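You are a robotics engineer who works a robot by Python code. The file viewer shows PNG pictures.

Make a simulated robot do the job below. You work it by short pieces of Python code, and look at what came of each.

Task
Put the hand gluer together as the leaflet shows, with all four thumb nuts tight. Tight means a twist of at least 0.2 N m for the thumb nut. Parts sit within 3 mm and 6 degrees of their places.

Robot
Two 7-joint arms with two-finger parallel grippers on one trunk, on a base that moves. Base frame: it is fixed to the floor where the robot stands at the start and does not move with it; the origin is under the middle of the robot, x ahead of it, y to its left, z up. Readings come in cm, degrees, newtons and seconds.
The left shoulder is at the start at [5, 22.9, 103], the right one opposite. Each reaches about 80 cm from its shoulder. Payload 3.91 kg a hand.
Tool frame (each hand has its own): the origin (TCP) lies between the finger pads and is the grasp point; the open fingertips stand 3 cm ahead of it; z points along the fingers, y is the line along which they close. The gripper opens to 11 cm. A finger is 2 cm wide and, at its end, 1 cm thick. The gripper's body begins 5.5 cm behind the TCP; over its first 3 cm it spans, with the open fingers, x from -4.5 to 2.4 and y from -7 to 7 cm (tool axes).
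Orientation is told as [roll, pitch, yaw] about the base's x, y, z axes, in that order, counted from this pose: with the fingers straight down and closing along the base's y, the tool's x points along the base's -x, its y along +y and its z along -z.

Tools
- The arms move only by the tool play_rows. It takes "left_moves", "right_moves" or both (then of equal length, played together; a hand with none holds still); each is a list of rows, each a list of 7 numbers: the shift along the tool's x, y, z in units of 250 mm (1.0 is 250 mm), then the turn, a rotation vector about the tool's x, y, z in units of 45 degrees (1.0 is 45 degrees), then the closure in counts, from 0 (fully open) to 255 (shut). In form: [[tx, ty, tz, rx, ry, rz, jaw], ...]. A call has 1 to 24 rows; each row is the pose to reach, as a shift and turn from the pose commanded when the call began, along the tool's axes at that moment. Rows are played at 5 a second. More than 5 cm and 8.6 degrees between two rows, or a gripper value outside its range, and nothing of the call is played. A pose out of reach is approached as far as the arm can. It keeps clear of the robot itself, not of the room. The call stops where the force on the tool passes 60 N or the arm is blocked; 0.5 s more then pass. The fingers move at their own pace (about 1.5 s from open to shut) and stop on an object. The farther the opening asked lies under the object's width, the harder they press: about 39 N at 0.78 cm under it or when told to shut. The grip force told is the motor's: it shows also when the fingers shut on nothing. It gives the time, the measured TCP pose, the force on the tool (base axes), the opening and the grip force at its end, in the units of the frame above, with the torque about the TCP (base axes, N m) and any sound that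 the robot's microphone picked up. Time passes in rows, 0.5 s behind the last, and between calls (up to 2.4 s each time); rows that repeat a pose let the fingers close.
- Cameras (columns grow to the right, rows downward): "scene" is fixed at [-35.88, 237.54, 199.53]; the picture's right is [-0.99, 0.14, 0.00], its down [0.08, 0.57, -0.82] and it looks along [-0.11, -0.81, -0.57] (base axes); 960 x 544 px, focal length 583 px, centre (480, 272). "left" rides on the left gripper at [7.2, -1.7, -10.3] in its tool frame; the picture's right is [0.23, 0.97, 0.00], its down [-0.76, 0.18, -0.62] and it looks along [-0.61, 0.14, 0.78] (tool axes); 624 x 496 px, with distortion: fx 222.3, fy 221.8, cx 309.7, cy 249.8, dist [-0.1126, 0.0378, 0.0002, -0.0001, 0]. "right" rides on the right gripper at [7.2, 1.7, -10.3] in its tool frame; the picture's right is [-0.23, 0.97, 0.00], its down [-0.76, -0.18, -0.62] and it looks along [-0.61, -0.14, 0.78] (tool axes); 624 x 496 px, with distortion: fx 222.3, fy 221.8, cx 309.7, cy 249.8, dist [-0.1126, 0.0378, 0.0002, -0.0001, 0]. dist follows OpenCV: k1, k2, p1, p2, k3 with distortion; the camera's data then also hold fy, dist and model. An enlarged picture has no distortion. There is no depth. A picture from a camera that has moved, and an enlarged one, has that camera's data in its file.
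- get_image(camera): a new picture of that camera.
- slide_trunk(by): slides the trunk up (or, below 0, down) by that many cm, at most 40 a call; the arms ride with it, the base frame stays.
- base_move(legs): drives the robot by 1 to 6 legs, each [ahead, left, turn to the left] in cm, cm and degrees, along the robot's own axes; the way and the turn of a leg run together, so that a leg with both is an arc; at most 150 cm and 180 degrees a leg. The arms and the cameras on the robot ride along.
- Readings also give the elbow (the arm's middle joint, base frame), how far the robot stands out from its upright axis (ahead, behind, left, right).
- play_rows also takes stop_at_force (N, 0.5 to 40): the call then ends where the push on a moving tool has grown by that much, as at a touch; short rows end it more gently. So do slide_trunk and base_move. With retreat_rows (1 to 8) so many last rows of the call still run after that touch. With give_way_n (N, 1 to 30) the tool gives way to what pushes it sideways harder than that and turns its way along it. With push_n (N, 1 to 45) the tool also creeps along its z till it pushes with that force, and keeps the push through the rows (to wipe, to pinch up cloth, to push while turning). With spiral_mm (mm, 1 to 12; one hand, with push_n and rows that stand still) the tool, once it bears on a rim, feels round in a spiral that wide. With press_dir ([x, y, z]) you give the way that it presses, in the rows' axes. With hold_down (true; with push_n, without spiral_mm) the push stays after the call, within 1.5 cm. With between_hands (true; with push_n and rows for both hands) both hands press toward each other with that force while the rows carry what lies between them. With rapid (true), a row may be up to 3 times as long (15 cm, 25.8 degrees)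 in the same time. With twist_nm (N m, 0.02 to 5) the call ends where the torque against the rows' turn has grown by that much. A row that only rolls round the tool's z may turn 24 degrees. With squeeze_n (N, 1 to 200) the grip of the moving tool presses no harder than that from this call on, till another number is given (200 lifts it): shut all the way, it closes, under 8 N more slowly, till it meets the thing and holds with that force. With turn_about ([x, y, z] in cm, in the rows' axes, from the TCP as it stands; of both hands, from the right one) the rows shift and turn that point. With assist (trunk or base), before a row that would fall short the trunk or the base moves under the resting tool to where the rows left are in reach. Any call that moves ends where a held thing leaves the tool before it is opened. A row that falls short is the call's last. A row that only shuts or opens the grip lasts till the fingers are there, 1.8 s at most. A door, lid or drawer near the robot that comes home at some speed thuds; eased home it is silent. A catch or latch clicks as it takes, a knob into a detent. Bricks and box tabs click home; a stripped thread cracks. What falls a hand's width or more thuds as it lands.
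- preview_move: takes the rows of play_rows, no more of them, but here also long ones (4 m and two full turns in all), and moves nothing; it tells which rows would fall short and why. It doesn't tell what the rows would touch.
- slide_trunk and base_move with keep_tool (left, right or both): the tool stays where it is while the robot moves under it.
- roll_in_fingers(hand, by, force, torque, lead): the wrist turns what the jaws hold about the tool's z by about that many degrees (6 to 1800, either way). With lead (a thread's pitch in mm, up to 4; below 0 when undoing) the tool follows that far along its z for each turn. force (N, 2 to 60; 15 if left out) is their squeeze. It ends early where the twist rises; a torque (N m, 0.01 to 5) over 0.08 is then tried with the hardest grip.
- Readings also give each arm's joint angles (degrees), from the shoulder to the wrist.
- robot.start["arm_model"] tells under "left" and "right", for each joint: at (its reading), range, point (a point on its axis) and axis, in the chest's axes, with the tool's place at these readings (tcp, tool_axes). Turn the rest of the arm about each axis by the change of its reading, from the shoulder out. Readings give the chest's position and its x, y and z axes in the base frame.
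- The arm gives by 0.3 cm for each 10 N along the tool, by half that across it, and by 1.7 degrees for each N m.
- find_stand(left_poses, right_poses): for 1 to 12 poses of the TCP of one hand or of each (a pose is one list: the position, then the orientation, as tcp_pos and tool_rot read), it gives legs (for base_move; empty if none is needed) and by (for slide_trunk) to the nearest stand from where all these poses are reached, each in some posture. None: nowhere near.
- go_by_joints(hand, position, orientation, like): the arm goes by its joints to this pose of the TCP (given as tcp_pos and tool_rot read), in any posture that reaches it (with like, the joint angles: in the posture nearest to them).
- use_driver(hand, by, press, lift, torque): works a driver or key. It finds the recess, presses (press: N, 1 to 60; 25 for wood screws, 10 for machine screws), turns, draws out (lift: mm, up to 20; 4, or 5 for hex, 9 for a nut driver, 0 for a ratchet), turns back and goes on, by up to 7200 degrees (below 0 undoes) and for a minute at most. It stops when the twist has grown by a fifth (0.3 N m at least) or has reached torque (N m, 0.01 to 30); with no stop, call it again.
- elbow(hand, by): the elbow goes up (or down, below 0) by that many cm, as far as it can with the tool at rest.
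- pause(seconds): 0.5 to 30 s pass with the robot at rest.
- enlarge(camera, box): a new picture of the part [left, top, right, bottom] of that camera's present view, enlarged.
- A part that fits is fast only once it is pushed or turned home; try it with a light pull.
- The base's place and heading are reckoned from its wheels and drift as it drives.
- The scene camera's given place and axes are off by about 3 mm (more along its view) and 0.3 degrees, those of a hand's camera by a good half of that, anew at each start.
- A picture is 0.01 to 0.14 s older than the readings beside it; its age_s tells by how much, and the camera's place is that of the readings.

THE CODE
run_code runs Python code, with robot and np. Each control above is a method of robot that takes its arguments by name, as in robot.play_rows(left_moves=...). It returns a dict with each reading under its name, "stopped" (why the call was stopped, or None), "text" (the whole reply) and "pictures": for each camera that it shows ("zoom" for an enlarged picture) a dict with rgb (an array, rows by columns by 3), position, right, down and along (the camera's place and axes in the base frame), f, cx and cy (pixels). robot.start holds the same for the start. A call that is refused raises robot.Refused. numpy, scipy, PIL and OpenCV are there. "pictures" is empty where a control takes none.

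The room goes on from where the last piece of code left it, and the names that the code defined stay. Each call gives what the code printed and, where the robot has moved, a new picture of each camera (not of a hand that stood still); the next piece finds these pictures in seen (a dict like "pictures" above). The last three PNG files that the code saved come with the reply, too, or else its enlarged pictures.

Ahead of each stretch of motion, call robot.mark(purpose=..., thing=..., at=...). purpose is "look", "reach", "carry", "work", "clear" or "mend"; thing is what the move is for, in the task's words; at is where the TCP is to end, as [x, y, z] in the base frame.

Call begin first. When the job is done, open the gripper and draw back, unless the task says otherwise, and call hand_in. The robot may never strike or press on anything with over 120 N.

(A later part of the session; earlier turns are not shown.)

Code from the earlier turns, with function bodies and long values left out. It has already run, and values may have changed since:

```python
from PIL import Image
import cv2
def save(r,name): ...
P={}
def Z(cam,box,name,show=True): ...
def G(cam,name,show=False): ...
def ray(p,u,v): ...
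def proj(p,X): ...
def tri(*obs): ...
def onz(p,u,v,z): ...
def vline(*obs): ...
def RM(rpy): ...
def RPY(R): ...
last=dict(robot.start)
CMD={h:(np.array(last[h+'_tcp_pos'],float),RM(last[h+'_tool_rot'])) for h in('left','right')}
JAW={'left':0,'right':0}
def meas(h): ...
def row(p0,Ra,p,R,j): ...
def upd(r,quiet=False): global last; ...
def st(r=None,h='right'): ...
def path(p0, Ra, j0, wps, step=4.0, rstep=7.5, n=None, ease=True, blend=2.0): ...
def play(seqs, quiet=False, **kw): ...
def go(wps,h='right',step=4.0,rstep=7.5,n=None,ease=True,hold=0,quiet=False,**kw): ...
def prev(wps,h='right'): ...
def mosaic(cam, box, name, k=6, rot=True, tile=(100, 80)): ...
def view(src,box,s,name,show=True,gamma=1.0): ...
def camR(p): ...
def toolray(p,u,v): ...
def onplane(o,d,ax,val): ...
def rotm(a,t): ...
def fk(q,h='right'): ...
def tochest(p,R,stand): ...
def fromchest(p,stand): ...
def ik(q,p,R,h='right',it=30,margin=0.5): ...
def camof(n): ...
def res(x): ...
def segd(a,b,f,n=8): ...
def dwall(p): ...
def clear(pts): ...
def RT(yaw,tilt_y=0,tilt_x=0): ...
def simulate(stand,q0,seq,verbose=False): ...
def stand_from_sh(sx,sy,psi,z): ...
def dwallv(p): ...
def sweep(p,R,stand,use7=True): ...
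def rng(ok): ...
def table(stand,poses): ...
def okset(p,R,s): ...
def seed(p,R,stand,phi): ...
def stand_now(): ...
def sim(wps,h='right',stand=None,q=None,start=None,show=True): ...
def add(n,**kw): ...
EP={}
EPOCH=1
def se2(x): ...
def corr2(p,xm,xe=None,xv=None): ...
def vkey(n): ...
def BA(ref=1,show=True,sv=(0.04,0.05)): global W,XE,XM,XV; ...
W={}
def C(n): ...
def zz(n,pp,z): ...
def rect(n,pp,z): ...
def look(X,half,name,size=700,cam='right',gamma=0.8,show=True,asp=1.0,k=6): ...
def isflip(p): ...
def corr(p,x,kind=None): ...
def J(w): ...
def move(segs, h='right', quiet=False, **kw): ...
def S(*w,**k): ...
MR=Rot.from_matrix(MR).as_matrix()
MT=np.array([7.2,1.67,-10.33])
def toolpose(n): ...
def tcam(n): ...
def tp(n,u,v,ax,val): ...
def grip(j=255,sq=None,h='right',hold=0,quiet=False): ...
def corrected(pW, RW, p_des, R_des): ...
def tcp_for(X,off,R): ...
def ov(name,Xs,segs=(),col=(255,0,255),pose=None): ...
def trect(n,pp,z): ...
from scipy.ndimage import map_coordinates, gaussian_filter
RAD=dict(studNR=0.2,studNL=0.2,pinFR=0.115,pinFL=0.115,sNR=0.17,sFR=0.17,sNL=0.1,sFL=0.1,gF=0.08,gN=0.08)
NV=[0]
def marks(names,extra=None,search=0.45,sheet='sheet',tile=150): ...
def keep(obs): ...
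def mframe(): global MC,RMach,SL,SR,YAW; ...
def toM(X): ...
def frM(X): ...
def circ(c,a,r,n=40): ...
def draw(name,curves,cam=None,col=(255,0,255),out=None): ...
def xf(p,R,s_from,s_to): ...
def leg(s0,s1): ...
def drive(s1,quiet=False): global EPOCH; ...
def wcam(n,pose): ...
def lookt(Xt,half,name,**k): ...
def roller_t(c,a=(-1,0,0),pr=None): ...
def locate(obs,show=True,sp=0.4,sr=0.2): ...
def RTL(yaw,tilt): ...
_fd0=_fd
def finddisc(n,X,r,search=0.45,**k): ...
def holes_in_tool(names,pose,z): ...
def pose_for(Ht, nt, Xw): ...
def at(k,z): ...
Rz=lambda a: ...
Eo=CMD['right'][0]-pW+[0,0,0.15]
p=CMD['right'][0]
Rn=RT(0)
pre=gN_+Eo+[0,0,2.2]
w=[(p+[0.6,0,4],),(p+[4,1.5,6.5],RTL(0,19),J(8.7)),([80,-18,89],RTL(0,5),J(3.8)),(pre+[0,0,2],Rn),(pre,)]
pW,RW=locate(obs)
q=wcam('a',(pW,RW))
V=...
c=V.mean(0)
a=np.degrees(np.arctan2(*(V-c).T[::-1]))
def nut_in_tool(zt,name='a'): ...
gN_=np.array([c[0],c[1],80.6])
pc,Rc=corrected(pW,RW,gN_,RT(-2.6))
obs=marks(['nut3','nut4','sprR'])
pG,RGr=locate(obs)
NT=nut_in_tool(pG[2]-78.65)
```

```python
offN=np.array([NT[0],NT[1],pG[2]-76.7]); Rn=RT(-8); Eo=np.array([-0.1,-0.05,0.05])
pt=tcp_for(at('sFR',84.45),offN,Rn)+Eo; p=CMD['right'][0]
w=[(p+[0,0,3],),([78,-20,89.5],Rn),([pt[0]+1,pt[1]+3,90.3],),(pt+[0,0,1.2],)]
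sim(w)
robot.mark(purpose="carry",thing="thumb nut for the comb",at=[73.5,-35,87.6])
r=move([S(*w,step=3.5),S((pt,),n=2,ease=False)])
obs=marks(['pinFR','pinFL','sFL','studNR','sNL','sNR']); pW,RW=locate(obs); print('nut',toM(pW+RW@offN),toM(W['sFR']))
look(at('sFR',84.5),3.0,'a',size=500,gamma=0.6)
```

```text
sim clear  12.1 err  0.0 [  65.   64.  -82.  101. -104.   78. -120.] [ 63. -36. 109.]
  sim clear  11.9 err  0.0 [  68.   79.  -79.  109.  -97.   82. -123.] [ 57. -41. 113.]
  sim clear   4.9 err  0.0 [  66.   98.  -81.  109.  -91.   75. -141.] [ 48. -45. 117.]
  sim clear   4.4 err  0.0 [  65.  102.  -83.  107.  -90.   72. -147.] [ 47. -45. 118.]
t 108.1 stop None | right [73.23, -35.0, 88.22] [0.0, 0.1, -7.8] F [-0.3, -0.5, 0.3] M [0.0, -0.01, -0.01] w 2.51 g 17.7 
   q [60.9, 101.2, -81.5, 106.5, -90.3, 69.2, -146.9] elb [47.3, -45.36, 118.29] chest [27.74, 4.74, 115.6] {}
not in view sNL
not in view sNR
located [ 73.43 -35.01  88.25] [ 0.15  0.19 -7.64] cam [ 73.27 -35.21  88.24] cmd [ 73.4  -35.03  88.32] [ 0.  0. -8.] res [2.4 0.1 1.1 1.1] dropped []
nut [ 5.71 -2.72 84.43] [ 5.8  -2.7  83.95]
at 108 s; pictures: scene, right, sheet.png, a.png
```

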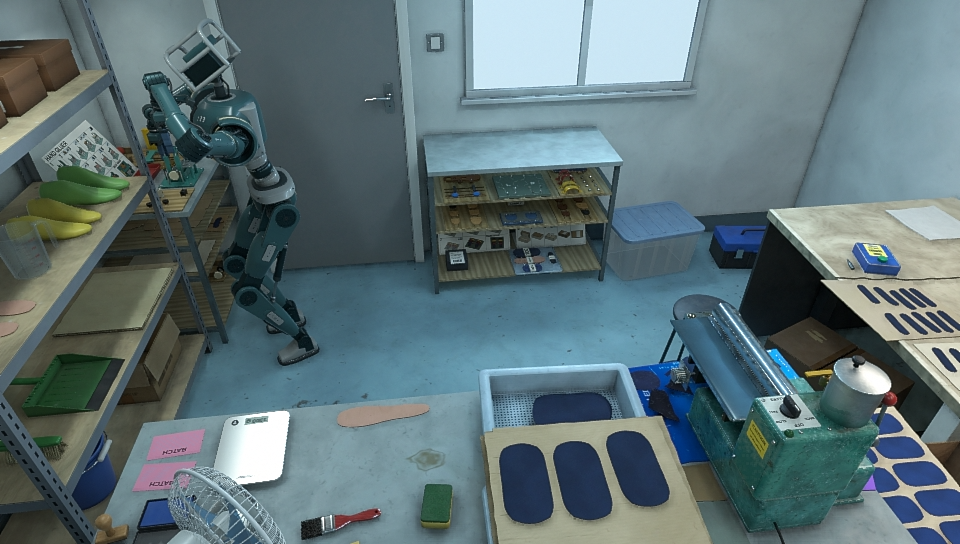

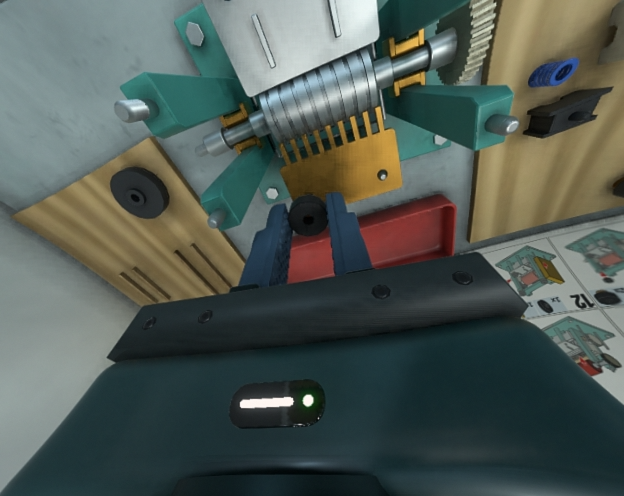

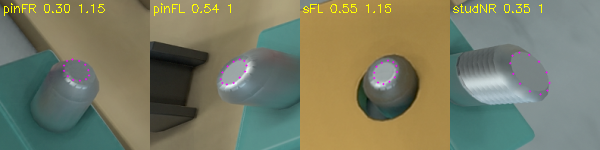

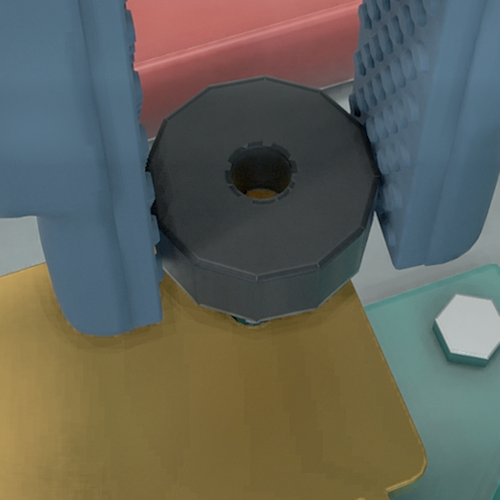

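```python
pc,Rc=corrected(pW,RW,tcp_for(at('sFR',84.2),offN,Rn),Rn)
r=move([S((pc,Rc),n=1,hold=1),S((pc+[0,0,-1.05],),step=0.15,ease=False)],stop_at_force=4)
obs=marks(['pinFR','pinFL','sFL','studNR']); pW,RW=locate(obs); print('nut',toM(pW+RW@offN),toM(W['sFR']))
NT2=nut_in_tool(NT[2]); print([ (k,v) for k,v in r.items() if 'allow' in k])
```

```text
t 110.6 stop stopped in row 9 (right hand): the force on the tool changed by as much as was asked; the commanded pose now lies on the row's line, as far along as the tool got | right [73.35, -35.03, 87.19] [-0.2, -0.1, -8.5] F [-1.1, 0.1, -0.8] M [-0.02, 0.04, -0.01] w 2.51 g 18.1 
   q [59.9, 100.5, -82.3, 106.3, -91.3, 67.4, -145.6] elb [47.56, -45.15, 117.67] chest [27.73, 4.74, 115.6] {}
located [ 73.44 -34.96  87.23] [-0.15 -0.01 -8.27] cam [ 73.36 -35.1   87.27] cmd [ 73.35 -35.03  87.19] [-0.2 -0.1 -8.5] res [0.3 1.5 0.3] dropped ['pinFR']
nut [ 5.74 -2.69 83.41] [ 5.8  -2.7  83.95]
nut in tool [ 0.01 -0.01  1.87] 0.44
[("right joints allow a turn about the tool's z of", [310.0, -20.0])]
at 111 s; pictures: scene, right, sheet.png, a.png
```

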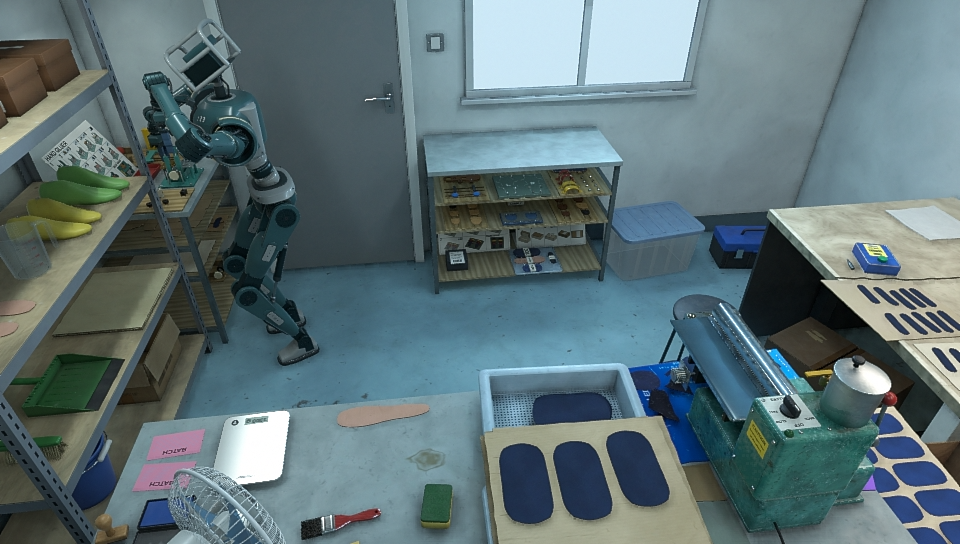

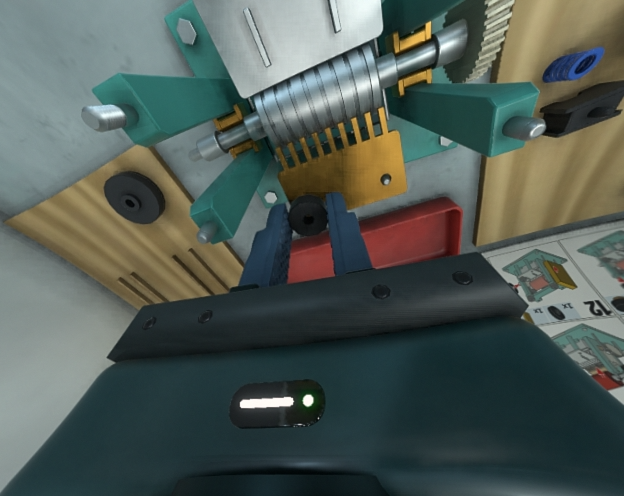

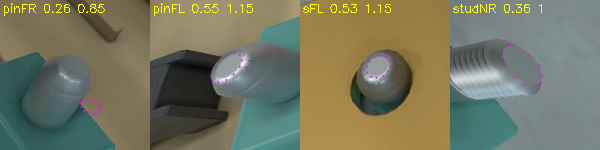

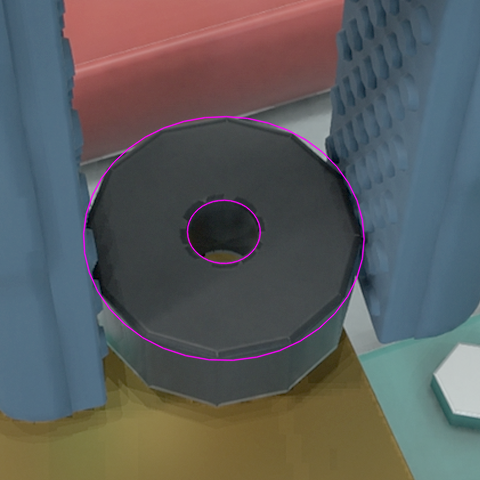

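```python
robot.mark(purpose="work",thing="thumb nut on the comb",at=[73.4,-35,86.9])
r=robot.roll_in_fingers(hand='right',by=1500,force=15,torque=0.3,lead=1.0); upd(r); CMD['right']=meas('right'); JAW['right']=J(r['right_width'])
print([l for l in r['text'].split('\n') if not l.startswith(('left','right_','chest','trunk','robot x','stands'))])
```

```text
t 168.9 stop None | right [73.34, -35.13, 86.79] [-0.1, 0.7, 60.5] F [-0.2, -0.1, 0.6] M [0.0, 0.02, -0.02] w 3.9 g 0.1 
   q [7.0, 106.7, -41.5, 105.9, -81.5, 54.1, 144.9] elb [50.69, -43.58, 123.62] chest [27.74, 4.74, 115.65] {}
['time: 168.9', 'stops so far: 1', 'fingers rolled: 1190.0', 'strokes: 7']
at 169 s; pictures: scene, right
```

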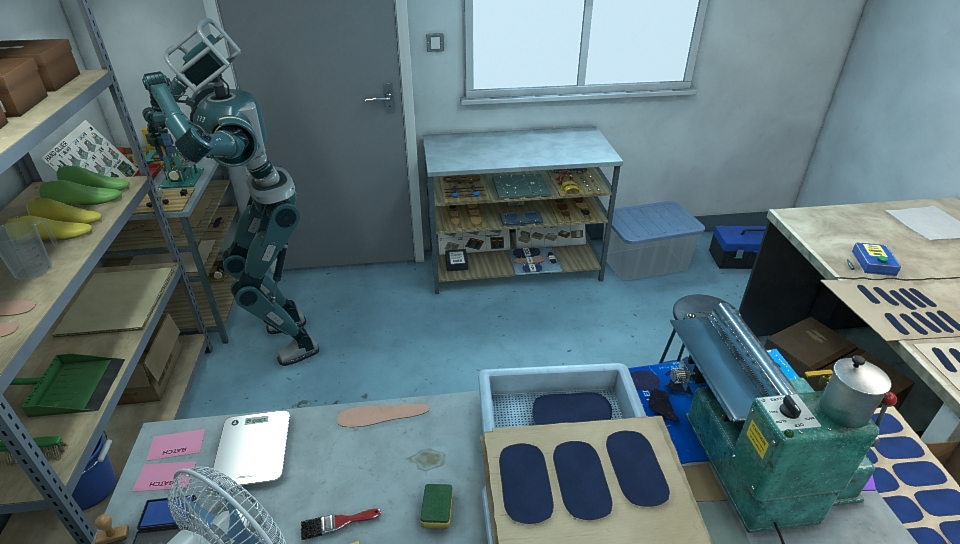

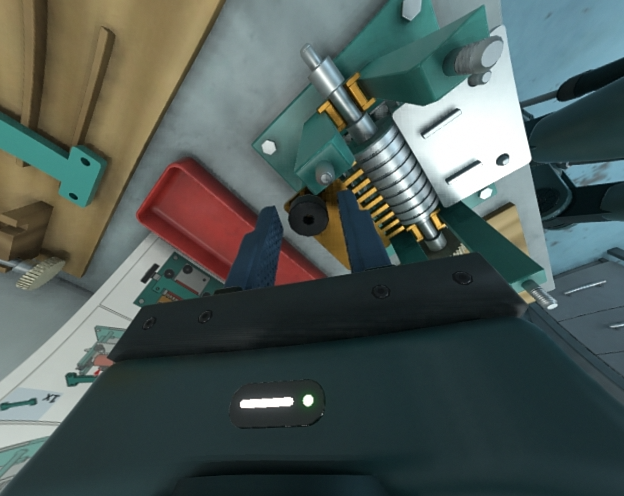

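```python
print(r['text'].split('right_tcp_pos')[1][:1200]); print({k:v for k,v in r.items() if not k.startswith(('left','right','chest','trunk','pict','text'))})
obs=marks(['pinFR','studNL','studNR','sNR','sNL']); pW,RW=locate(obs)
look(at('sFR',84.5),2.5,'a',size=600,gamma=0.55); q=wcam('a',(pW,RW))
draw('a',[circ(at('sFR',85.05),[0,0,1],1.29),circ(at('sFR',85.05),[0,0,1],0.335)],q)
```

```text
: [73.34, -35.13, 86.79]
right_tool_rot: [-0.1, 0.7, 60.5]
right_force: [-0.2, -0.1, 0.6]
right_mean force: [-0.03, 0.01, 0.11]
right_moment: [0.0, 0.02, -0.02]
right_width: 3.9
right_grip_force: 0.1
right_joint angles: [7.0, 106.7, -41.5, 105.9, -81.5, 54.1, 144.9]
right_elbow: [50.69, -43.58, 123.62]
trunk travel left (down, up): [-37.6, 12.7]
robot x, y, heading: [27.72, 4.85, 19.8]
stands out: [35.3, 29.5, 55.1, 59.0]
chest position: [27.74, 4.74, 115.65]
chest axes: [[0.9424, 0.3345, 0.0], [-0.3345, 0.9424, 0.0], [0.0, 0.0, 1.0]]
stops so far: 1
fingers rolled: 1190.0
strokes: 7
{'stopped': None, 'time': 168.9, 'robot x, y, heading': [27.72, 4.85, 19.8], 'stands out': [35.3, 29.5, 55.1, 59.0], 'stops so far': 1, 'fingers rolled': 1190.0, 'strokes': 7}
located [ 73.49 -35.02  86.91] [-0.05  0.93 60.87] cam [ 73.33 -35.27  86.92] cmd [ 73.34 -35.13  86.79] [-0.1  0.7 60.5] res [0.4 0.5 0.1 1.2] dropped ['pinFR']
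at 169 s; pictures: sheet.png, a.png
```

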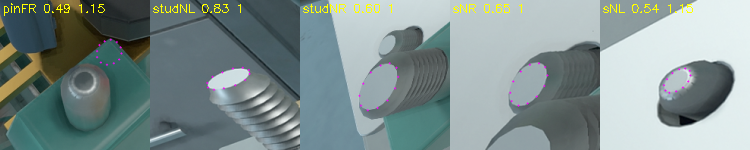

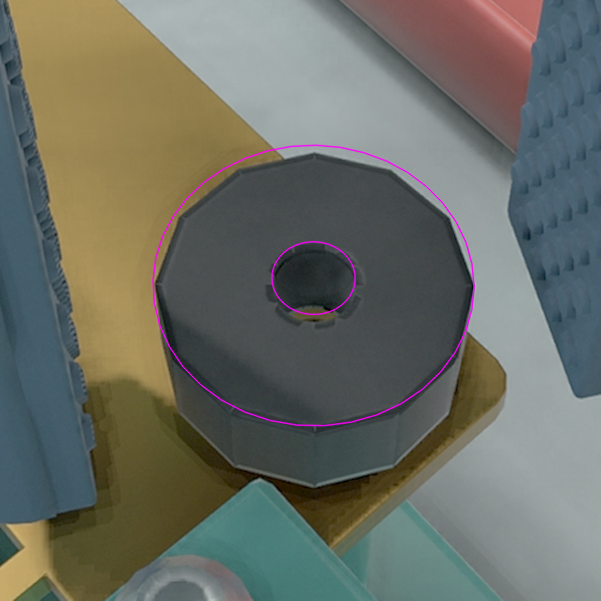

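```python
def roll(by,torque=0.3,force=15):
    r=robot.roll_in_fingers(hand='right',by=by,force=force,torque=torque,lead=1.0); upd(r); CMD['right']=meas('right'); JAW['right']=J(r['right_width'])
    print([l for l in r['text'].split('\n') if not l.startswith(('left','right_','chest','trunk','robot x','stands'))]); return r
r=roll(360)
```

```text
t 211.5 stop it turns too hard, or the strokes slip, at about 0.28 N m | right [73.3, -35.14, 86.8] [0.5, 0.2, 133.6] F [0.3, 0.0, -0.2] M [0.03, -0.01, -0.04] w 3.91 g 0.1 
   q [6.1, 107.1, -41.2, 105.7, -80.6, 53.2, 71.3] elb [50.76, -43.24, 123.76] chest [27.74, 4.74, 115.65] {}
['time: 211.5', 'stops so far: 1', 'fingers rolled: 264.0', 'strokes: 5', 'stopped: it turns too hard, or the strokes slip, at about 0.28 N m']
at 212 s; pictures: scene, right
```

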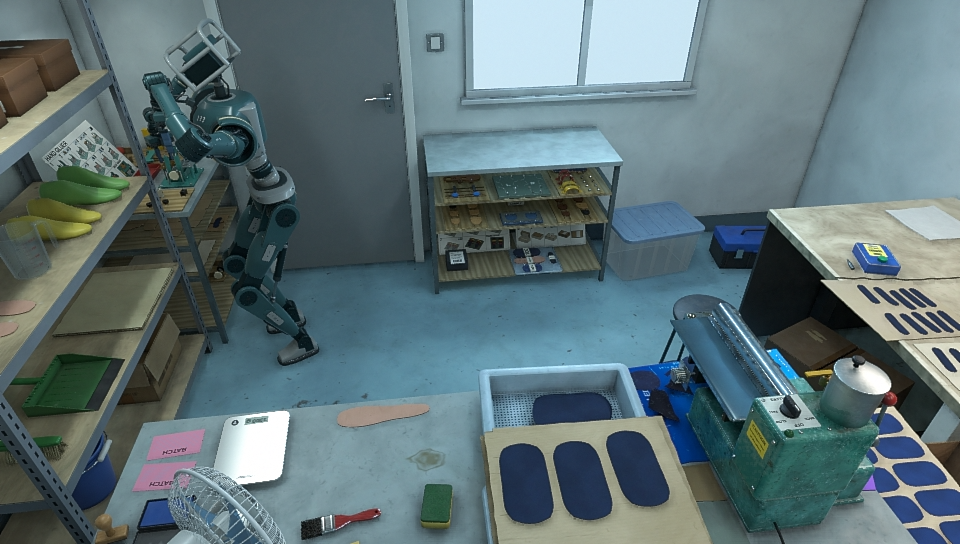

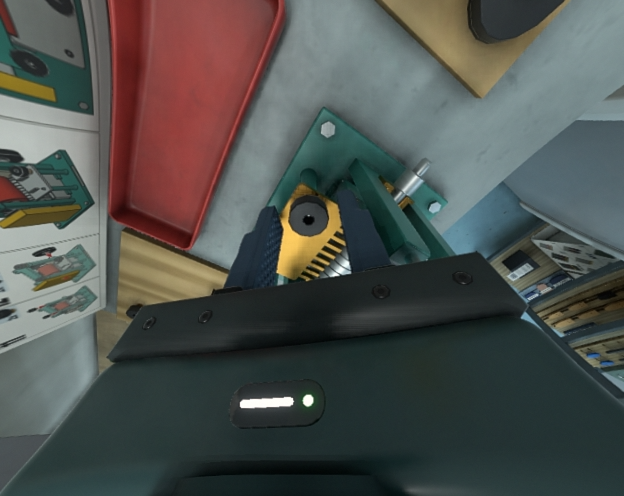

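```python
Eo=np.array([-0.1,-0.1,0.0]); p=CMD['right'][0]
Rn=RT(-180); gN_=np.r_[W['nut4'][:2],80.6]; pre=gN_+Eo+[0,0,2.2]
w=[(p+[0,0,3],),(p+[3,2,5],RT(-220)),([83,-14,90],RT(-190)),(pre+[0,0,2.5],Rn),(pre,)]
sim(w)
robot.mark(purpose="reach",thing="thumb nut",at=list(gN_))
r=move([S(*w,step=3.5)])
obs=marks(['nut4','nut2','nut1','sprL','sprR']); pW,RW=locate(obs)
def nutflats(k,pose,name='a'):
    look(W[k],2.0,name,size=400,gamma=1.0,show=False); q=wcam(name,pose); z=78.62
    s,c,ring,_=_fd0(name,W[k],0.335,0.4,cam=q,rs=(1.0,),interior=False); X=onz(q,*c,78.65)
    img=gaussian_filter(np.log(P[name]['rgb'].astype(np.float32).mean(2)+12),1.0); best=[]
    t=np.linspace(0,2*np.pi,240,endpoint=False)
    for a in np.arange(0,30,1.0):
        rr=1.245/np.cos((t-np.radians(a)+np.pi/12)%(np.pi/6)-np.pi/12); v=[]
        for d in(-0.04,0.04):
            uv=proj(q,np.c_[X[0]+(rr+d)*np.cos(t),X[1]+(rr+d)*np.sin(t),np.full(240,z-0.03)]); v.append(map_coordinates(img,[uv[1],uv[0]],order=1,mode='nearest'))
        best.append(np.abs(v[0]-v[1]).mean())
    a=float(np.argmax(best)); tt=np.radians(a+15+30*np.arange(13))
    P[name]['rgb']=(255*(P[name]['rgb']/255.)**0.6).astype(np.uint8)
    draw(name,[np.c_[X[0]+1.295*np.cos(tt),X[1]+1.295*np.sin(tt),np.full(13,z)],circ(X,[0,0,1],0.335)],q); print('nut',X,'flat normals at',a); return X,a
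Xn,aN=nutflats('nut4',(pW,RW))
```

```text
sim clear   7.4 err  0.0 [  9. 112. -41. 107. -76.  55.  70.] [ 50. -43. 126.]
  sim clear   7.3 err  0.0 [  6. 106. -30. 104. -79.  64.  66.] [ 51. -43. 124.]
  sim clear   7.4 err  0.0 [  39.   52.  -30.   97. -118.  107.   54.] [ 61. -33. 101.]
  sim clear   4.9 err  0.0 [  46.   37.  -40.   84. -127.  102.   47.] [ 64. -25.  99.]
  sim clear   4.9 err  0.0 [  44.   37.  -41.   82. -128.   99.   46.] [ 64. -25.  98.]
t 214.6 stop None | right [85.62, -4.8, 82.71] [-0.2, -0.2, 179.7] F [-0.7, 0.5, 0.3] M [-0.01, -0.01, 0.01] w 3.91 g 0.1 
   q [46.1, 37.8, -44.9, 81.4, -125.0, 97.2, 47.5] elb [64.34, -25.84, 99.34] chest [27.66, 4.63, 115.63] {}
not in view nut1
located [85.71 -4.64 82.79] [  -0.17   -0.18 -179.89] cam [85.8  -4.81 83.01] cmd [85.65 -4.87 82.8 ] [   0.    0. -180.] res [0.7 1. ] dropped ['sprR', 'nut2']
nut [85.78 -4.79 78.65] flat normals at 18.0
at 215 s; pictures: scene, right, sheet.png, a.png
```

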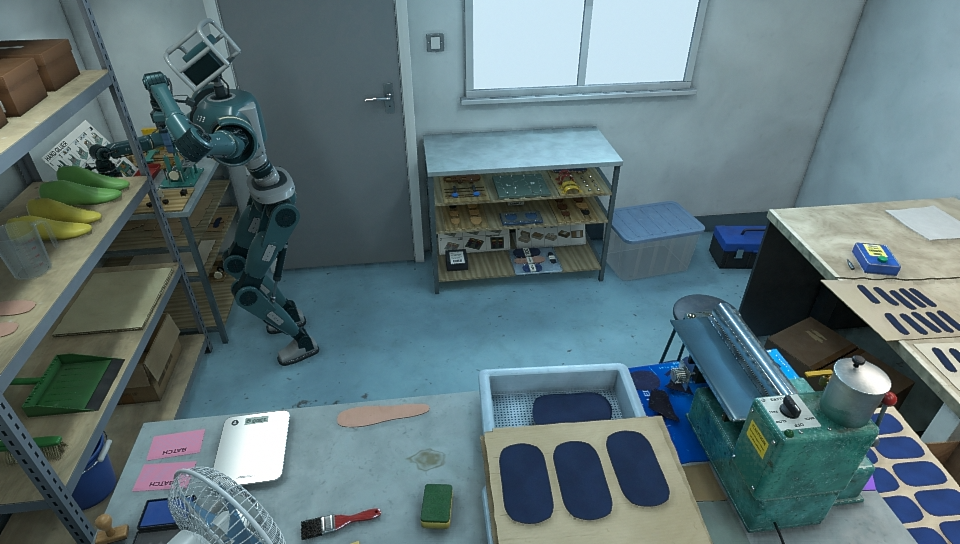

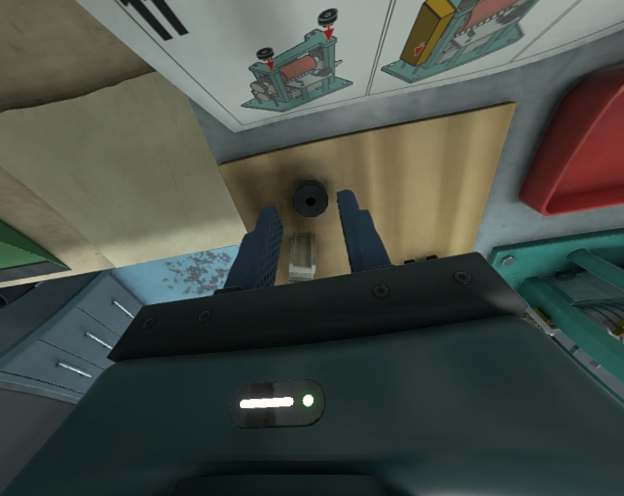

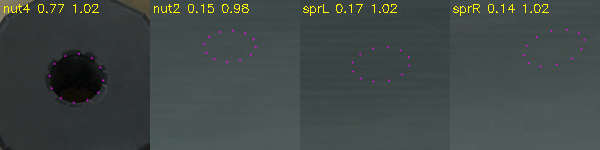

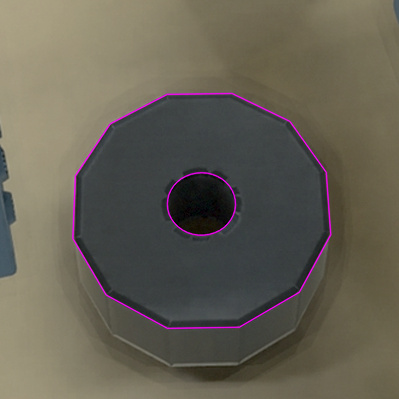

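```python
_marks=marks
import re
def marks(names,extra=None,search=0.45,sheet='sheet',tile=130,thr=0.28):
    NV[0]+=1; obs=[]; tiles=[]
    g=G('right','_g'); EP['_g']=EPOCH; gc=C('_g')
    for k in names:
        X,r_=W[k],RAD[k]; uv=proj(gc,X)
        if not(5<uv[0]<619 and 5<uv[1]<330): continue
        n=f'v{NV[0]}_{k}'; half=max(0.9,r_*1.5+search); look(X,half,n,size=int(half*2*110),show=False,gamma=1.0)
        s,c,ring,kk=finddisc(n,X,r_,search,rs=(0.88,1,1.12))
        if s<thr: continue
        obs.append((n,k,c[0],c[1])); img=(255*(P[n]['rgb']/255.)**0.7).astype(np.uint8)
        for pt in (c+ring)[::3]: cv2.circle(img,(int(round(pt[0])),int(round(pt[1]))),1,(255,0,255),-1)
        img=cv2.resize(img,(tile,tile),interpolation=cv2.INTER_AREA); cv2.putText(img,f'{k} {s:.2f}',(2,12),0,0.4,(255,255,0),1); tiles.append(img)
    if tiles: Image.fromarray(np.hstack(tiles)).save(sheet+'.png')
    return obs
obs=marks(['nut4']); pW,RW=locate(obs); Xn,aN=nutflats('nut4',(pW,RW))
pc,Rc=corrected(pW,RW,np.r_[Xn[:2],80.6],RT(-180+aN))
r=move([S((pc+[0,0,1.2],Rc),n=3,ease=False),S((pc,),n=2,ease=False)],quiet=True)
zG=pW[2]+(CMD['right'][0][2]-pre[2]); print(zG,toolpose('_g')[0])
grip(255,20)
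NT=nut_in_tool(zG-78.65)
```

```text
located [85.81 -4.64 83.02] [ -0.17  -0.22 179.51] cam [85.8  -4.81 83.01] cmd [85.65 -4.87 82.8 ] [   0.    0. -180.] res [0.] dropped []
nut [85.76 -4.77 78.65] flat normals at 2.0
80.6 [85.8  -4.81 83.01]
t 217.2 stop None | right [85.71, -4.93, 80.48] [0.0, 0.1, -177.6] F [-1.1, 0.5, 0.2] M [0.02, 0.0, -0.02] w 2.52 g 17.1 
   q [44.7, 37.6, -46.2, 79.4, -125.9, 93.7, 44.0] elb [63.61, -25.41, 98.71] chest [27.66, 4.63, 115.63] {}
nut in tool [-0.07 -0.02  1.95] 0.85
at 217 s; pictures: scene, right, sheet.png, a.png
```

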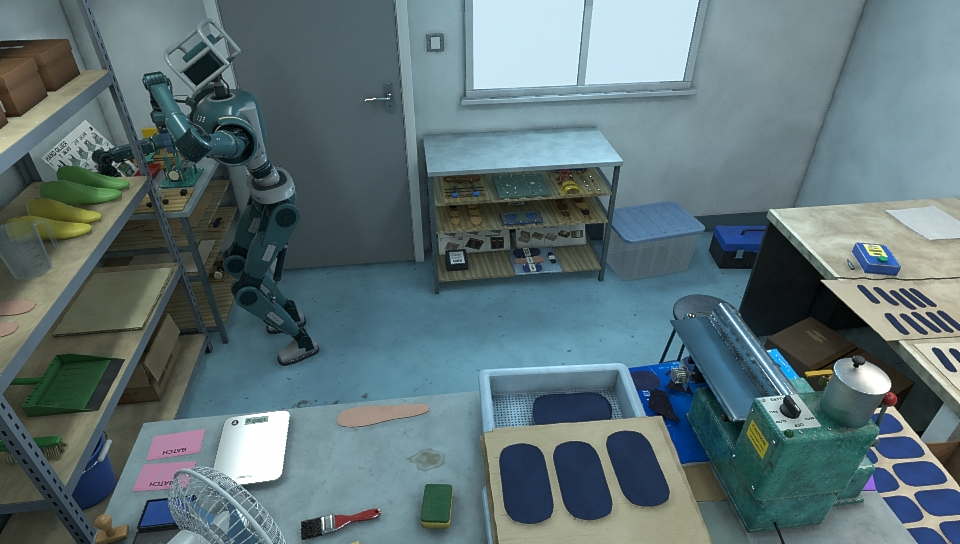

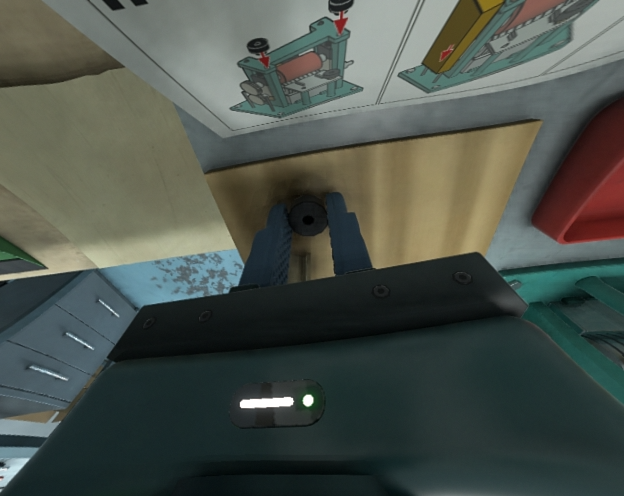

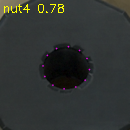

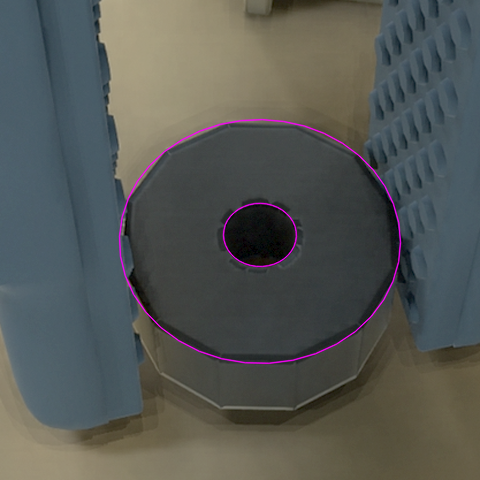

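```python
offN=np.array([-0.04,NT[1],3.85]); Rn=RT(0); Eo=np.array([-0.12,-0.05,0.05])
pt=tcp_for(at('sNR',84.5),offN,Rn)+Eo; p=CMD['right'][0]
w=[(p+[0,0,4],RT(-175)),([80,-12,92],RT(-135)),([73,-22,96.3],RT(-85)),([pt[0]+1.5,pt[1]+3,96.3],RT(-30)),(pt+[0,0,5],RT(-5)),(pt+[0,0,1.2],Rn)]
q=sim(w)
for a in(-100,-200,-290): print(ik(q,*tochest(pt,RT(a),stand_now()))[0].round(0)) if False else None
robot.mark(purpose="carry",thing="thumb nut for the feed table",at=[61.9,-34.8,87.3])
r=move([S(*w,step=3.8,rstep=8.3),S((pt,),n=2,ease=False)])
obs=marks(['sNL','studNL','studNR','gN','pinFL','pinFR']); pW,RW=locate(obs); print('nut',toM(pW+RW@offN),toM(W['sNR']))
```

```text
sim clear   5.0 err  0.0 [  48.   39.  -45.   83. -124.   99.   43.] [ 64. -26. 100.]
  sim clear   6.2 err  0.0 [  46.   58.  -42.  105. -109.  104.   10.] [ 61. -35. 105.]
  sim clear   7.2 err  0.0 [ 35.  90. -36. 121. -90.  89. -45.] [ 52. -44. 116.]
  sim clear   5.2 err  0.0 [  41.  126.  -62.  132.  -79.   62. -120.] [ 39. -43. 129.]
  sim clear   6.4 err  0.0 [  43.  127.  -72.  130.  -82.   57. -151.] [ 38. -43. 129.]
  sim clear   5.7 err  0.0 [  41.  123.  -77.  129.  -89.   52. -152.] [ 40. -44. 127.]
t 223.3 stop None | right [61.96, -34.62, 88.4] [0.1, 0.2, -0.5] F [-0.5, -0.9, -0.2] M [0.0, -0.01, 0.01] w 2.52 g 16.9 
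   q [40.1, 120.7, -78.3, 127.7, -90.2, 49.9, -150.4] elb [41.15, -44.36, 126.76] chest [27.66, 4.63, 115.63] {}
located [ 61.53 -34.87  89.5 ] [ 0.15  0.4  -0.61] cam [ 61.87 -34.66  88.6 ] cmd [ 61.77 -34.81  88.4 ] [0. 0. 0.] res [0.4 0.4] dropped ['gN']
nut [-6.18 -2.82 85.65] [-5.79 -2.71 83.97]
at 223 s; pictures: scene, right, sheet.png
```

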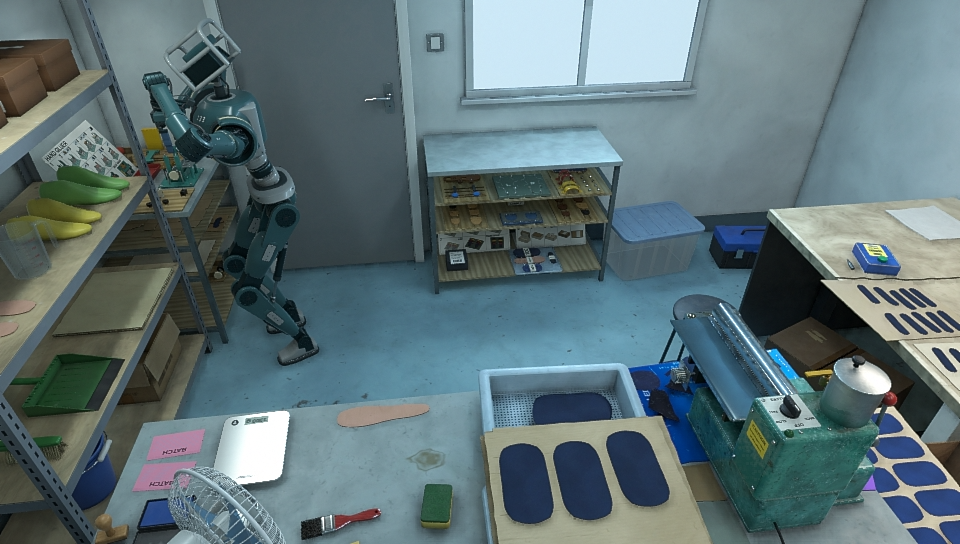

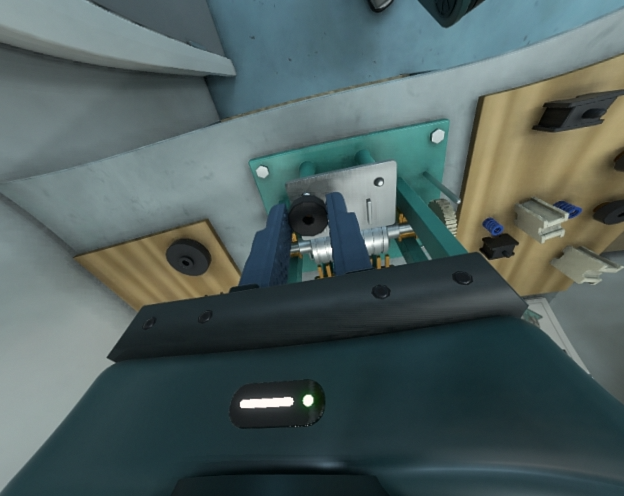

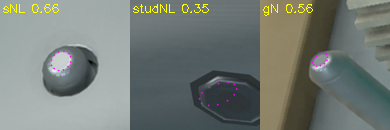

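```python
def hidden(X,pose):
    Xt=pose[1].T@(np.array(X)-pose[0]); o=MT+MR@XM['R'][3:6]; pts=o+(Xt-o)*np.linspace(0.02,0.98,200)[:,None]; x,y,z=pts.T; hw=last['right_width']/2
    body=(abs(x)<2.6)&(abs(y)<5.7)&(z<-5.5); fing=(abs(x)<1.1)&(abs(y)>hw-0.1)&(abs(y)<hw+np.where(z<0.2,1.6,1.1))&(z<3.1)
    return (body|fing).any()
for k in('boltNR','boltNL','boltFL','boltFR'): RAD[k]=0.55
def findbolt(n,X):
    img=cv2.GaussianBlur(P[n]['rgb'],(0,0),1.5); c=proj(C(n),X); m=np.zeros((img.shape[0]+2,img.shape[1]+2),np.uint8)
    cv2.floodFill(img.copy(),m,(int(c[0]),int(c[1])),(0,0,0),(16,)*3,(16,)*3,4|cv2.FLOODFILL_FIXED_RANGE|cv2.FLOODFILL_MASK_ONLY|(1<<8)); m=m[1:-1,1:-1]
    ys,xs=np.nonzero(m); cc=np.array([xs.mean(),ys.mean()]); ring=proj(C(n),circ(X,[0,0,1],0.55,36)).T-c
    ratio=len(xs)/cv2.contourArea(ring.astype(np.float32)); return (0.6 if 0.8<ratio<1.3 else 0),cc,ring,1
def marks(names,search=0.45,sheet='sheet',tile=120,thr=0.28):
    NV[0]+=1; obs=[]; tiles=[]
    g=G('right','_g'); EP['_g']=EPOCH; gc=C('_g'); pose=toolpose('_g')
    for k in names:
        X,r_=W[k],RAD[k]; uv=proj(gc,X)
        if (X-gc['position'])@gc['along']<2 or not(12<uv[0]<612 and 12<uv[1]<330) or hidden(X,pose): continue
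        n=f'v{NV[0]}_{k}'; half=max(0.9,r_*1.5+search); look(X,half,n,size=int(half*2*110),show=False,gamma=1.0)
        s,c,ring,kk=findbolt(n,X) if k.startswith('bolt') else finddisc(n,X,r_,search,rs=(0.88,1,1.12))
        if s<thr: continue
        obs.append((n,k,c[0],c[1])); img=(255*(P[n]['rgb']/255.)**0.7).astype(np.uint8)
        for pt in (c+ring)[::3]: cv2.circle(img,(int(round(pt[0])),int(round(pt[1]))),1,(255,0,255),-1)
        img=cv2.resize(img,(tile,tile),interpolation=cv2.INTER_AREA); cv2.putText(img,f'{k} {s:.2f}',(2,12),0,0.4,(255,255,0),1); tiles.append(img)
    if tiles: Image.fromarray(np.hstack(tiles)).save(sheet+'.png')
    return obs
obs=marks(['sNL','studNL','studNR','gN','boltNR','boltNL','wheel']); pW,RW=locate(obs); print('nut',toM(pW+RW@offN),toM(W['sNR']))
```

```text
located [ 62.01 -34.62  88.51] [ 0.09  0.33 -0.29] cam [ 61.87 -34.66  88.6 ] cmd [ 61.77 -34.81  88.4 ] [0. 0. 0.] res [0.6 0.8 0.7 0.6 0.1] dropped []
nut [-5.7  -2.57 84.66] [-5.79 -2.71 83.97]
at 223 s; pictures: sheet.png
```

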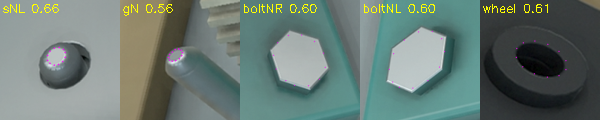

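```python
pc,Rc=corrected(pW,RW,tcp_for(at('sNR',84.25),offN,Rn),Rn)
r=move([S((pc,Rc),n=1,hold=1),S((pc+[0,0,-1.1],),step=0.15,ease=False)],stop_at_force=4)
obs=marks(['sNL','gN','boltNR','boltNL','wheel']); pW,RW=locate(obs); print('nut',toM(pW+RW@offN),toM(W['sNR']))
NT2=nut_in_tool(1.93); print([ (k,v) for k,v in r.items() if 'allow' in k])
```

```text
t 225.7 stop stopped in row 9 (right hand): the force on the tool changed by as much as was asked; the commanded pose now lies on the row's line, as far along as the tool got | right [61.84, -34.87, 87.23] [0.1, -0.2, 0.0] F [-0.2, 0.9, -1.0] M [0.05, -0.03, 0.0] w 2.52 g 16.8 
   q [39.3, 119.5, -80.3, 127.2, -92.7, 47.4, -149.5] elb [41.62, -44.44, 126.41] chest [27.66, 4.63, 115.63] {}
located [ 61.83 -34.76  87.22] [ 0.08 -0.19  0.18] cam [ 61.71 -34.86  87.24] cmd [ 61.84 -34.87  87.23] [ 0.1 -0.2 -0. ] res [0.7 0.5 0.7 0.6 0.1] dropped []
nut [-5.84 -2.7  83.37] [-5.79 -2.71 83.97]
nut in tool [-0.05 -0.    1.93] 0.48
[("right joints allow a turn about the tool's z of", [320.0, -20.0])]
at 226 s; pictures: scene, right, sheet.png, a.png
```

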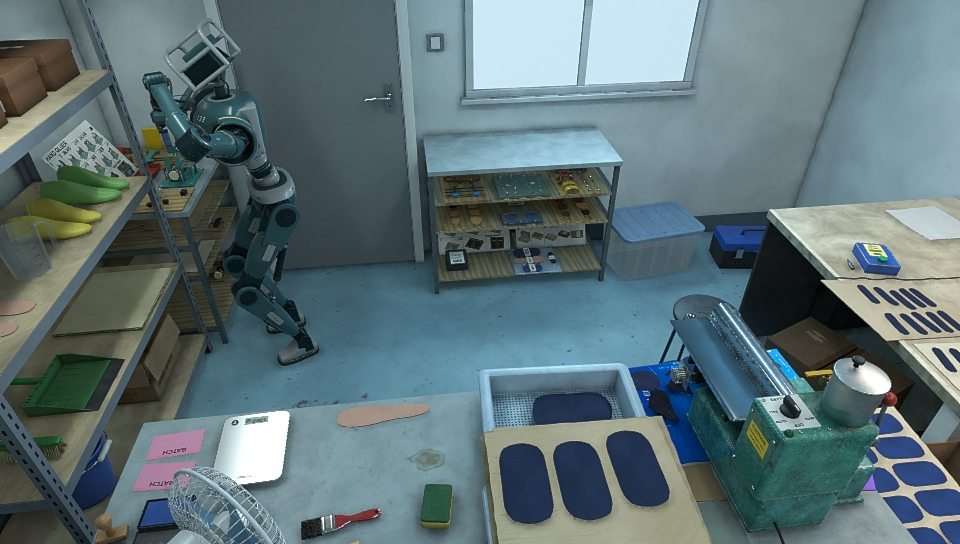

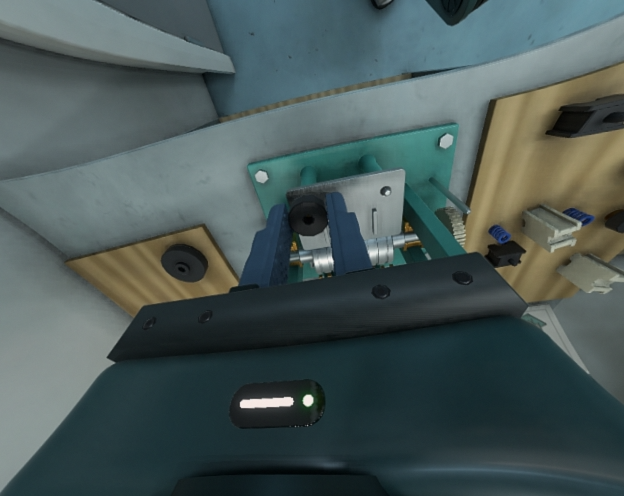

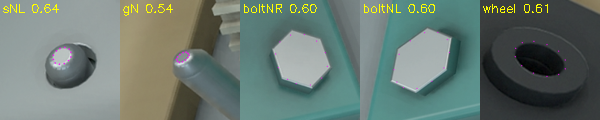

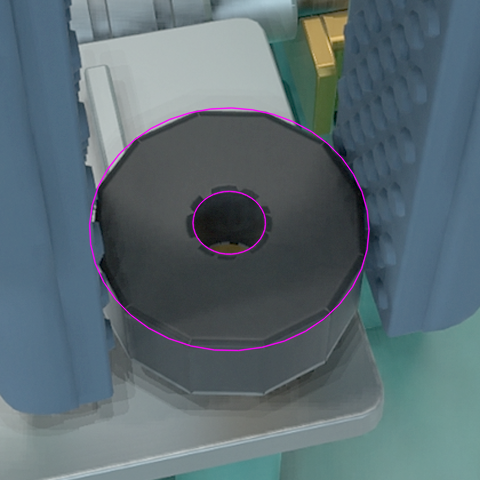

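```python
def turn(deg,dz=0.0,jaw=None,per=23.5,pre=0.0,lead_rows=0,**kw):
    p,R=CMD['right']; j=JAW['right'] if jaw is None else jaw; n=int(np.ceil(abs(deg)/per))
    s=[(p,R,j)]*lead_rows+[(p+R[:,2]*(pre*min(1,i/2)+dz*i/n),R@rotm([0,0,1],np.radians(deg*i/n)),j) for i in range(1,n+1)]
    return play({'right':s},**kw)
q=np.array(last['right_joint angles']); p,R=CMD['right']
for a in range(20,301,20):
    q,e1,e2,pp=ik(q,*tochest(p,R@rotm([0,0,1],np.radians(a)),stand_now()))
    if a%100==0: print(q.round(0),round(clear(fromchest(pp,stand_now())),1))
robot.mark(purpose="work",thing="thumb nut on the feed table",at=[61.9,-34.8,86.9])
try:
    r=turn(300,dz=0.083,pre=0.04,twist_nm=0.12)
except robot.Refused as e: print('refused',e)
```

```text
[ 41. 119. -81. 127. -93.  49. -50.] 5.3
[ 43. 119. -82. 127. -93.  50.  50.] 5.1
[ 45. 119. -83. 127. -93.  51. 150.] 5.0
t 228.8 stop None | right [61.73, -34.76, 87.11] [-0.1, 0.0, 60.2] F [0.4, 0.1, 0.6] M [0.03, 0.01, 0.02] w 2.52 g 17.1 
   q [45.3, 118.9, -83.9, 127.2, -94.1, 50.6, 150.2] elb [40.56, -44.63, 125.21] chest [27.66, 4.63, 115.63] {}
at 229 s; pictures: scene, right
```

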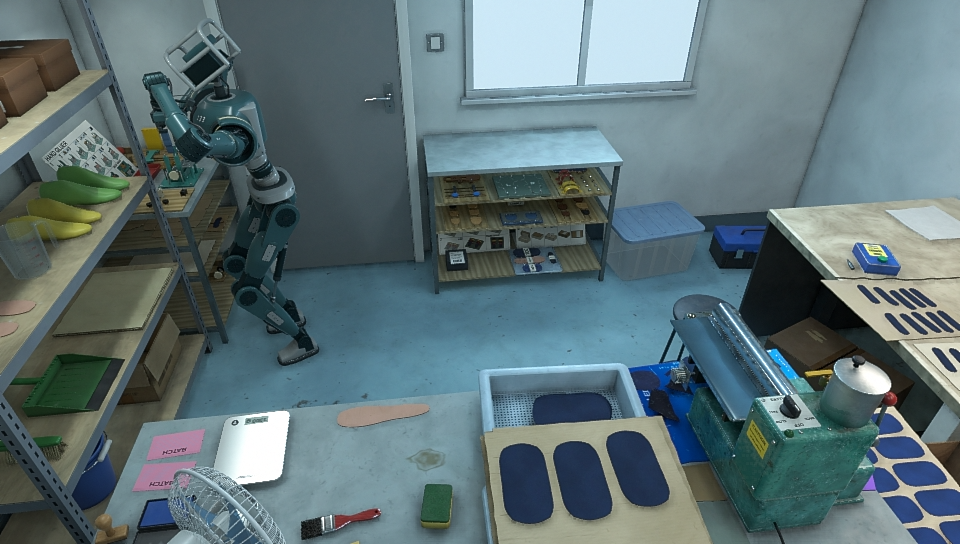

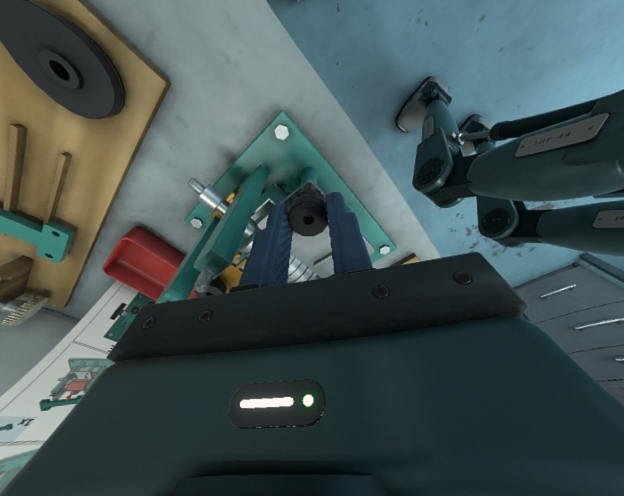

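```python
def brief(r): print('t',r['time'],'z',r['right_tcp_pos'][2],'yaw',r['right_tool_rot'][2],'q7',r['right_joint angles'][6],'F',r['right_force'],'M',r['right_moment'],'w',r['right_width'],'g',r['right_grip_force'],(r['stopped'] or '')[:90])
def rewind(deg=300):
    p,R=CMD['right']; n=int(np.ceil(deg/23.5)); j=J(3.3)
    s=[(p,R,j)]+[(p,R@rotm([0,0,1],-np.radians(deg*i/n)),j) for i in range(1,n+1)]
    s+=[s[-1],(s[-1][0],s[-1][1],255)]
    return play({'right':s},quiet=True)
def strokes(nmax=4):
    for i in range(nmax):
        r=rewind(); brief(r)
        if r['stopped']: return r
        r=turn(300,dz=0.083,twist_nm=0.12,quiet=True); brief(r)
        if r['stopped']: return r
    return r
r=strokes(3)
```

```text
t 233.3 z 87.08 yaw 0.0 q7 -149.7 F [-1.0, 3.6, -0.7] M [0.06, -0.04, 0.05] w 2.4 g 17.4 
t 236.8 z 86.99 yaw 60.0 q7 150.9 F [-0.4, 1.2, 0.3] M [-0.01, -0.03, -0.04] w 2.34 g 18.0 
t 241.1 z 87.0 yaw 0.3 q7 -150.0 F [0.3, 2.0, -0.3] M [0.0, 0.04, 0.0] w 2.5 g 17.2 
t 244.2 z 86.95 yaw 60.2 q7 150.7 F [-1.3, 1.1, -0.5] M [-0.01, -0.04, 0.02] w 2.49 g 17.0 
t 249.0 z 86.98 yaw 0.2 q7 -150.1 F [0.4, 0.0, 2.4] M [0.07, 0.02, 0.03] w 2.5 g 18.4 
t 252.1 z 86.82 yaw 59.9 q7 150.4 F [0.1, 2.8, 2.7] M [0.06, -0.01, 0.06] w 2.49 g 18.6
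at 252 s; pictures: scene
```

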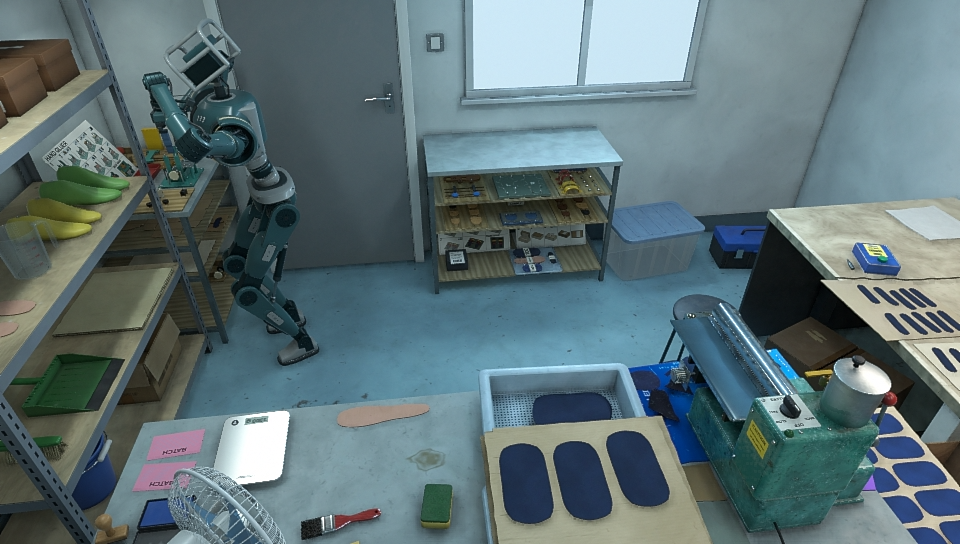

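```python
obs=marks(['sNL','gN','boltNR','boltNL','boltFR','wheel','studNR','pinFR']); pW,RW=locate(obs)
look(at('sNR',84.3),2.8,'a',size=600,gamma=0.55); q=wcam('a',(pW,RW))
draw('a',[circ(at('sNR',84.95),[0,0,1],1.29),circ(at('sNR',84.95),[0,0,1],0.335)],q)
```

```text
located [ 61.86 -34.8   86.96] [-0.25 -0.08 60.03] cam [ 61.79 -35.    86.86] cmd [ 61.84 -34.87  86.86] [-0.12 -0.19 60.  ] res [0.3 0.6 0.8 0.2] dropped []
at 252 s; pictures: sheet.png, a.png
```

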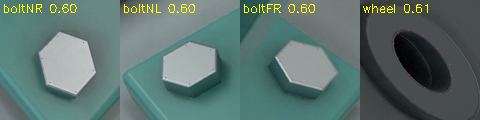

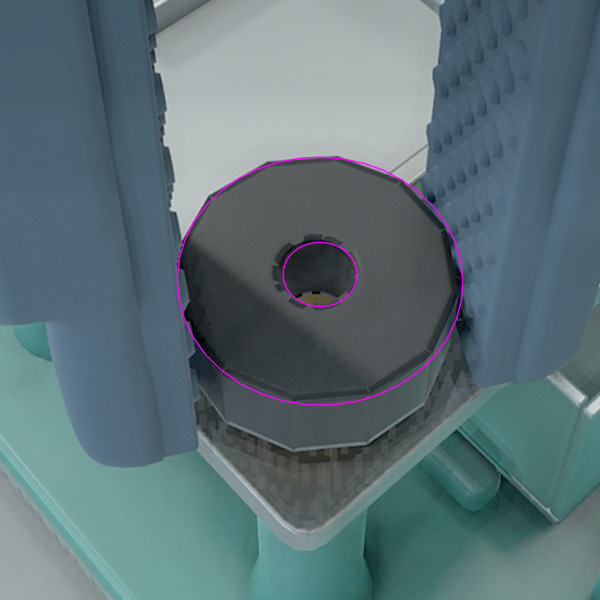

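```python
r=rewind(); brief(r)
r=turn(276,dz=0.02,per=12,twist_nm=0.3,squeeze_n=200,lead_rows=1,quiet=True); brief(r); print(r['stopped'])
```

```text
t 256.9 z 86.77 yaw 0.3 q7 -149.2 F [-0.6, 1.3, 0.0] M [0.0, -0.02, -0.01] w 2.34 g 18.0 
t 263.0 z 86.75 yaw 84.2 q7 126.4 F [-0.6, 1.2, -0.5] M [-0.03, 0.01, 0.05] w 2.29 g 37.8 
None
at 263 s; pictures: scene, right
```

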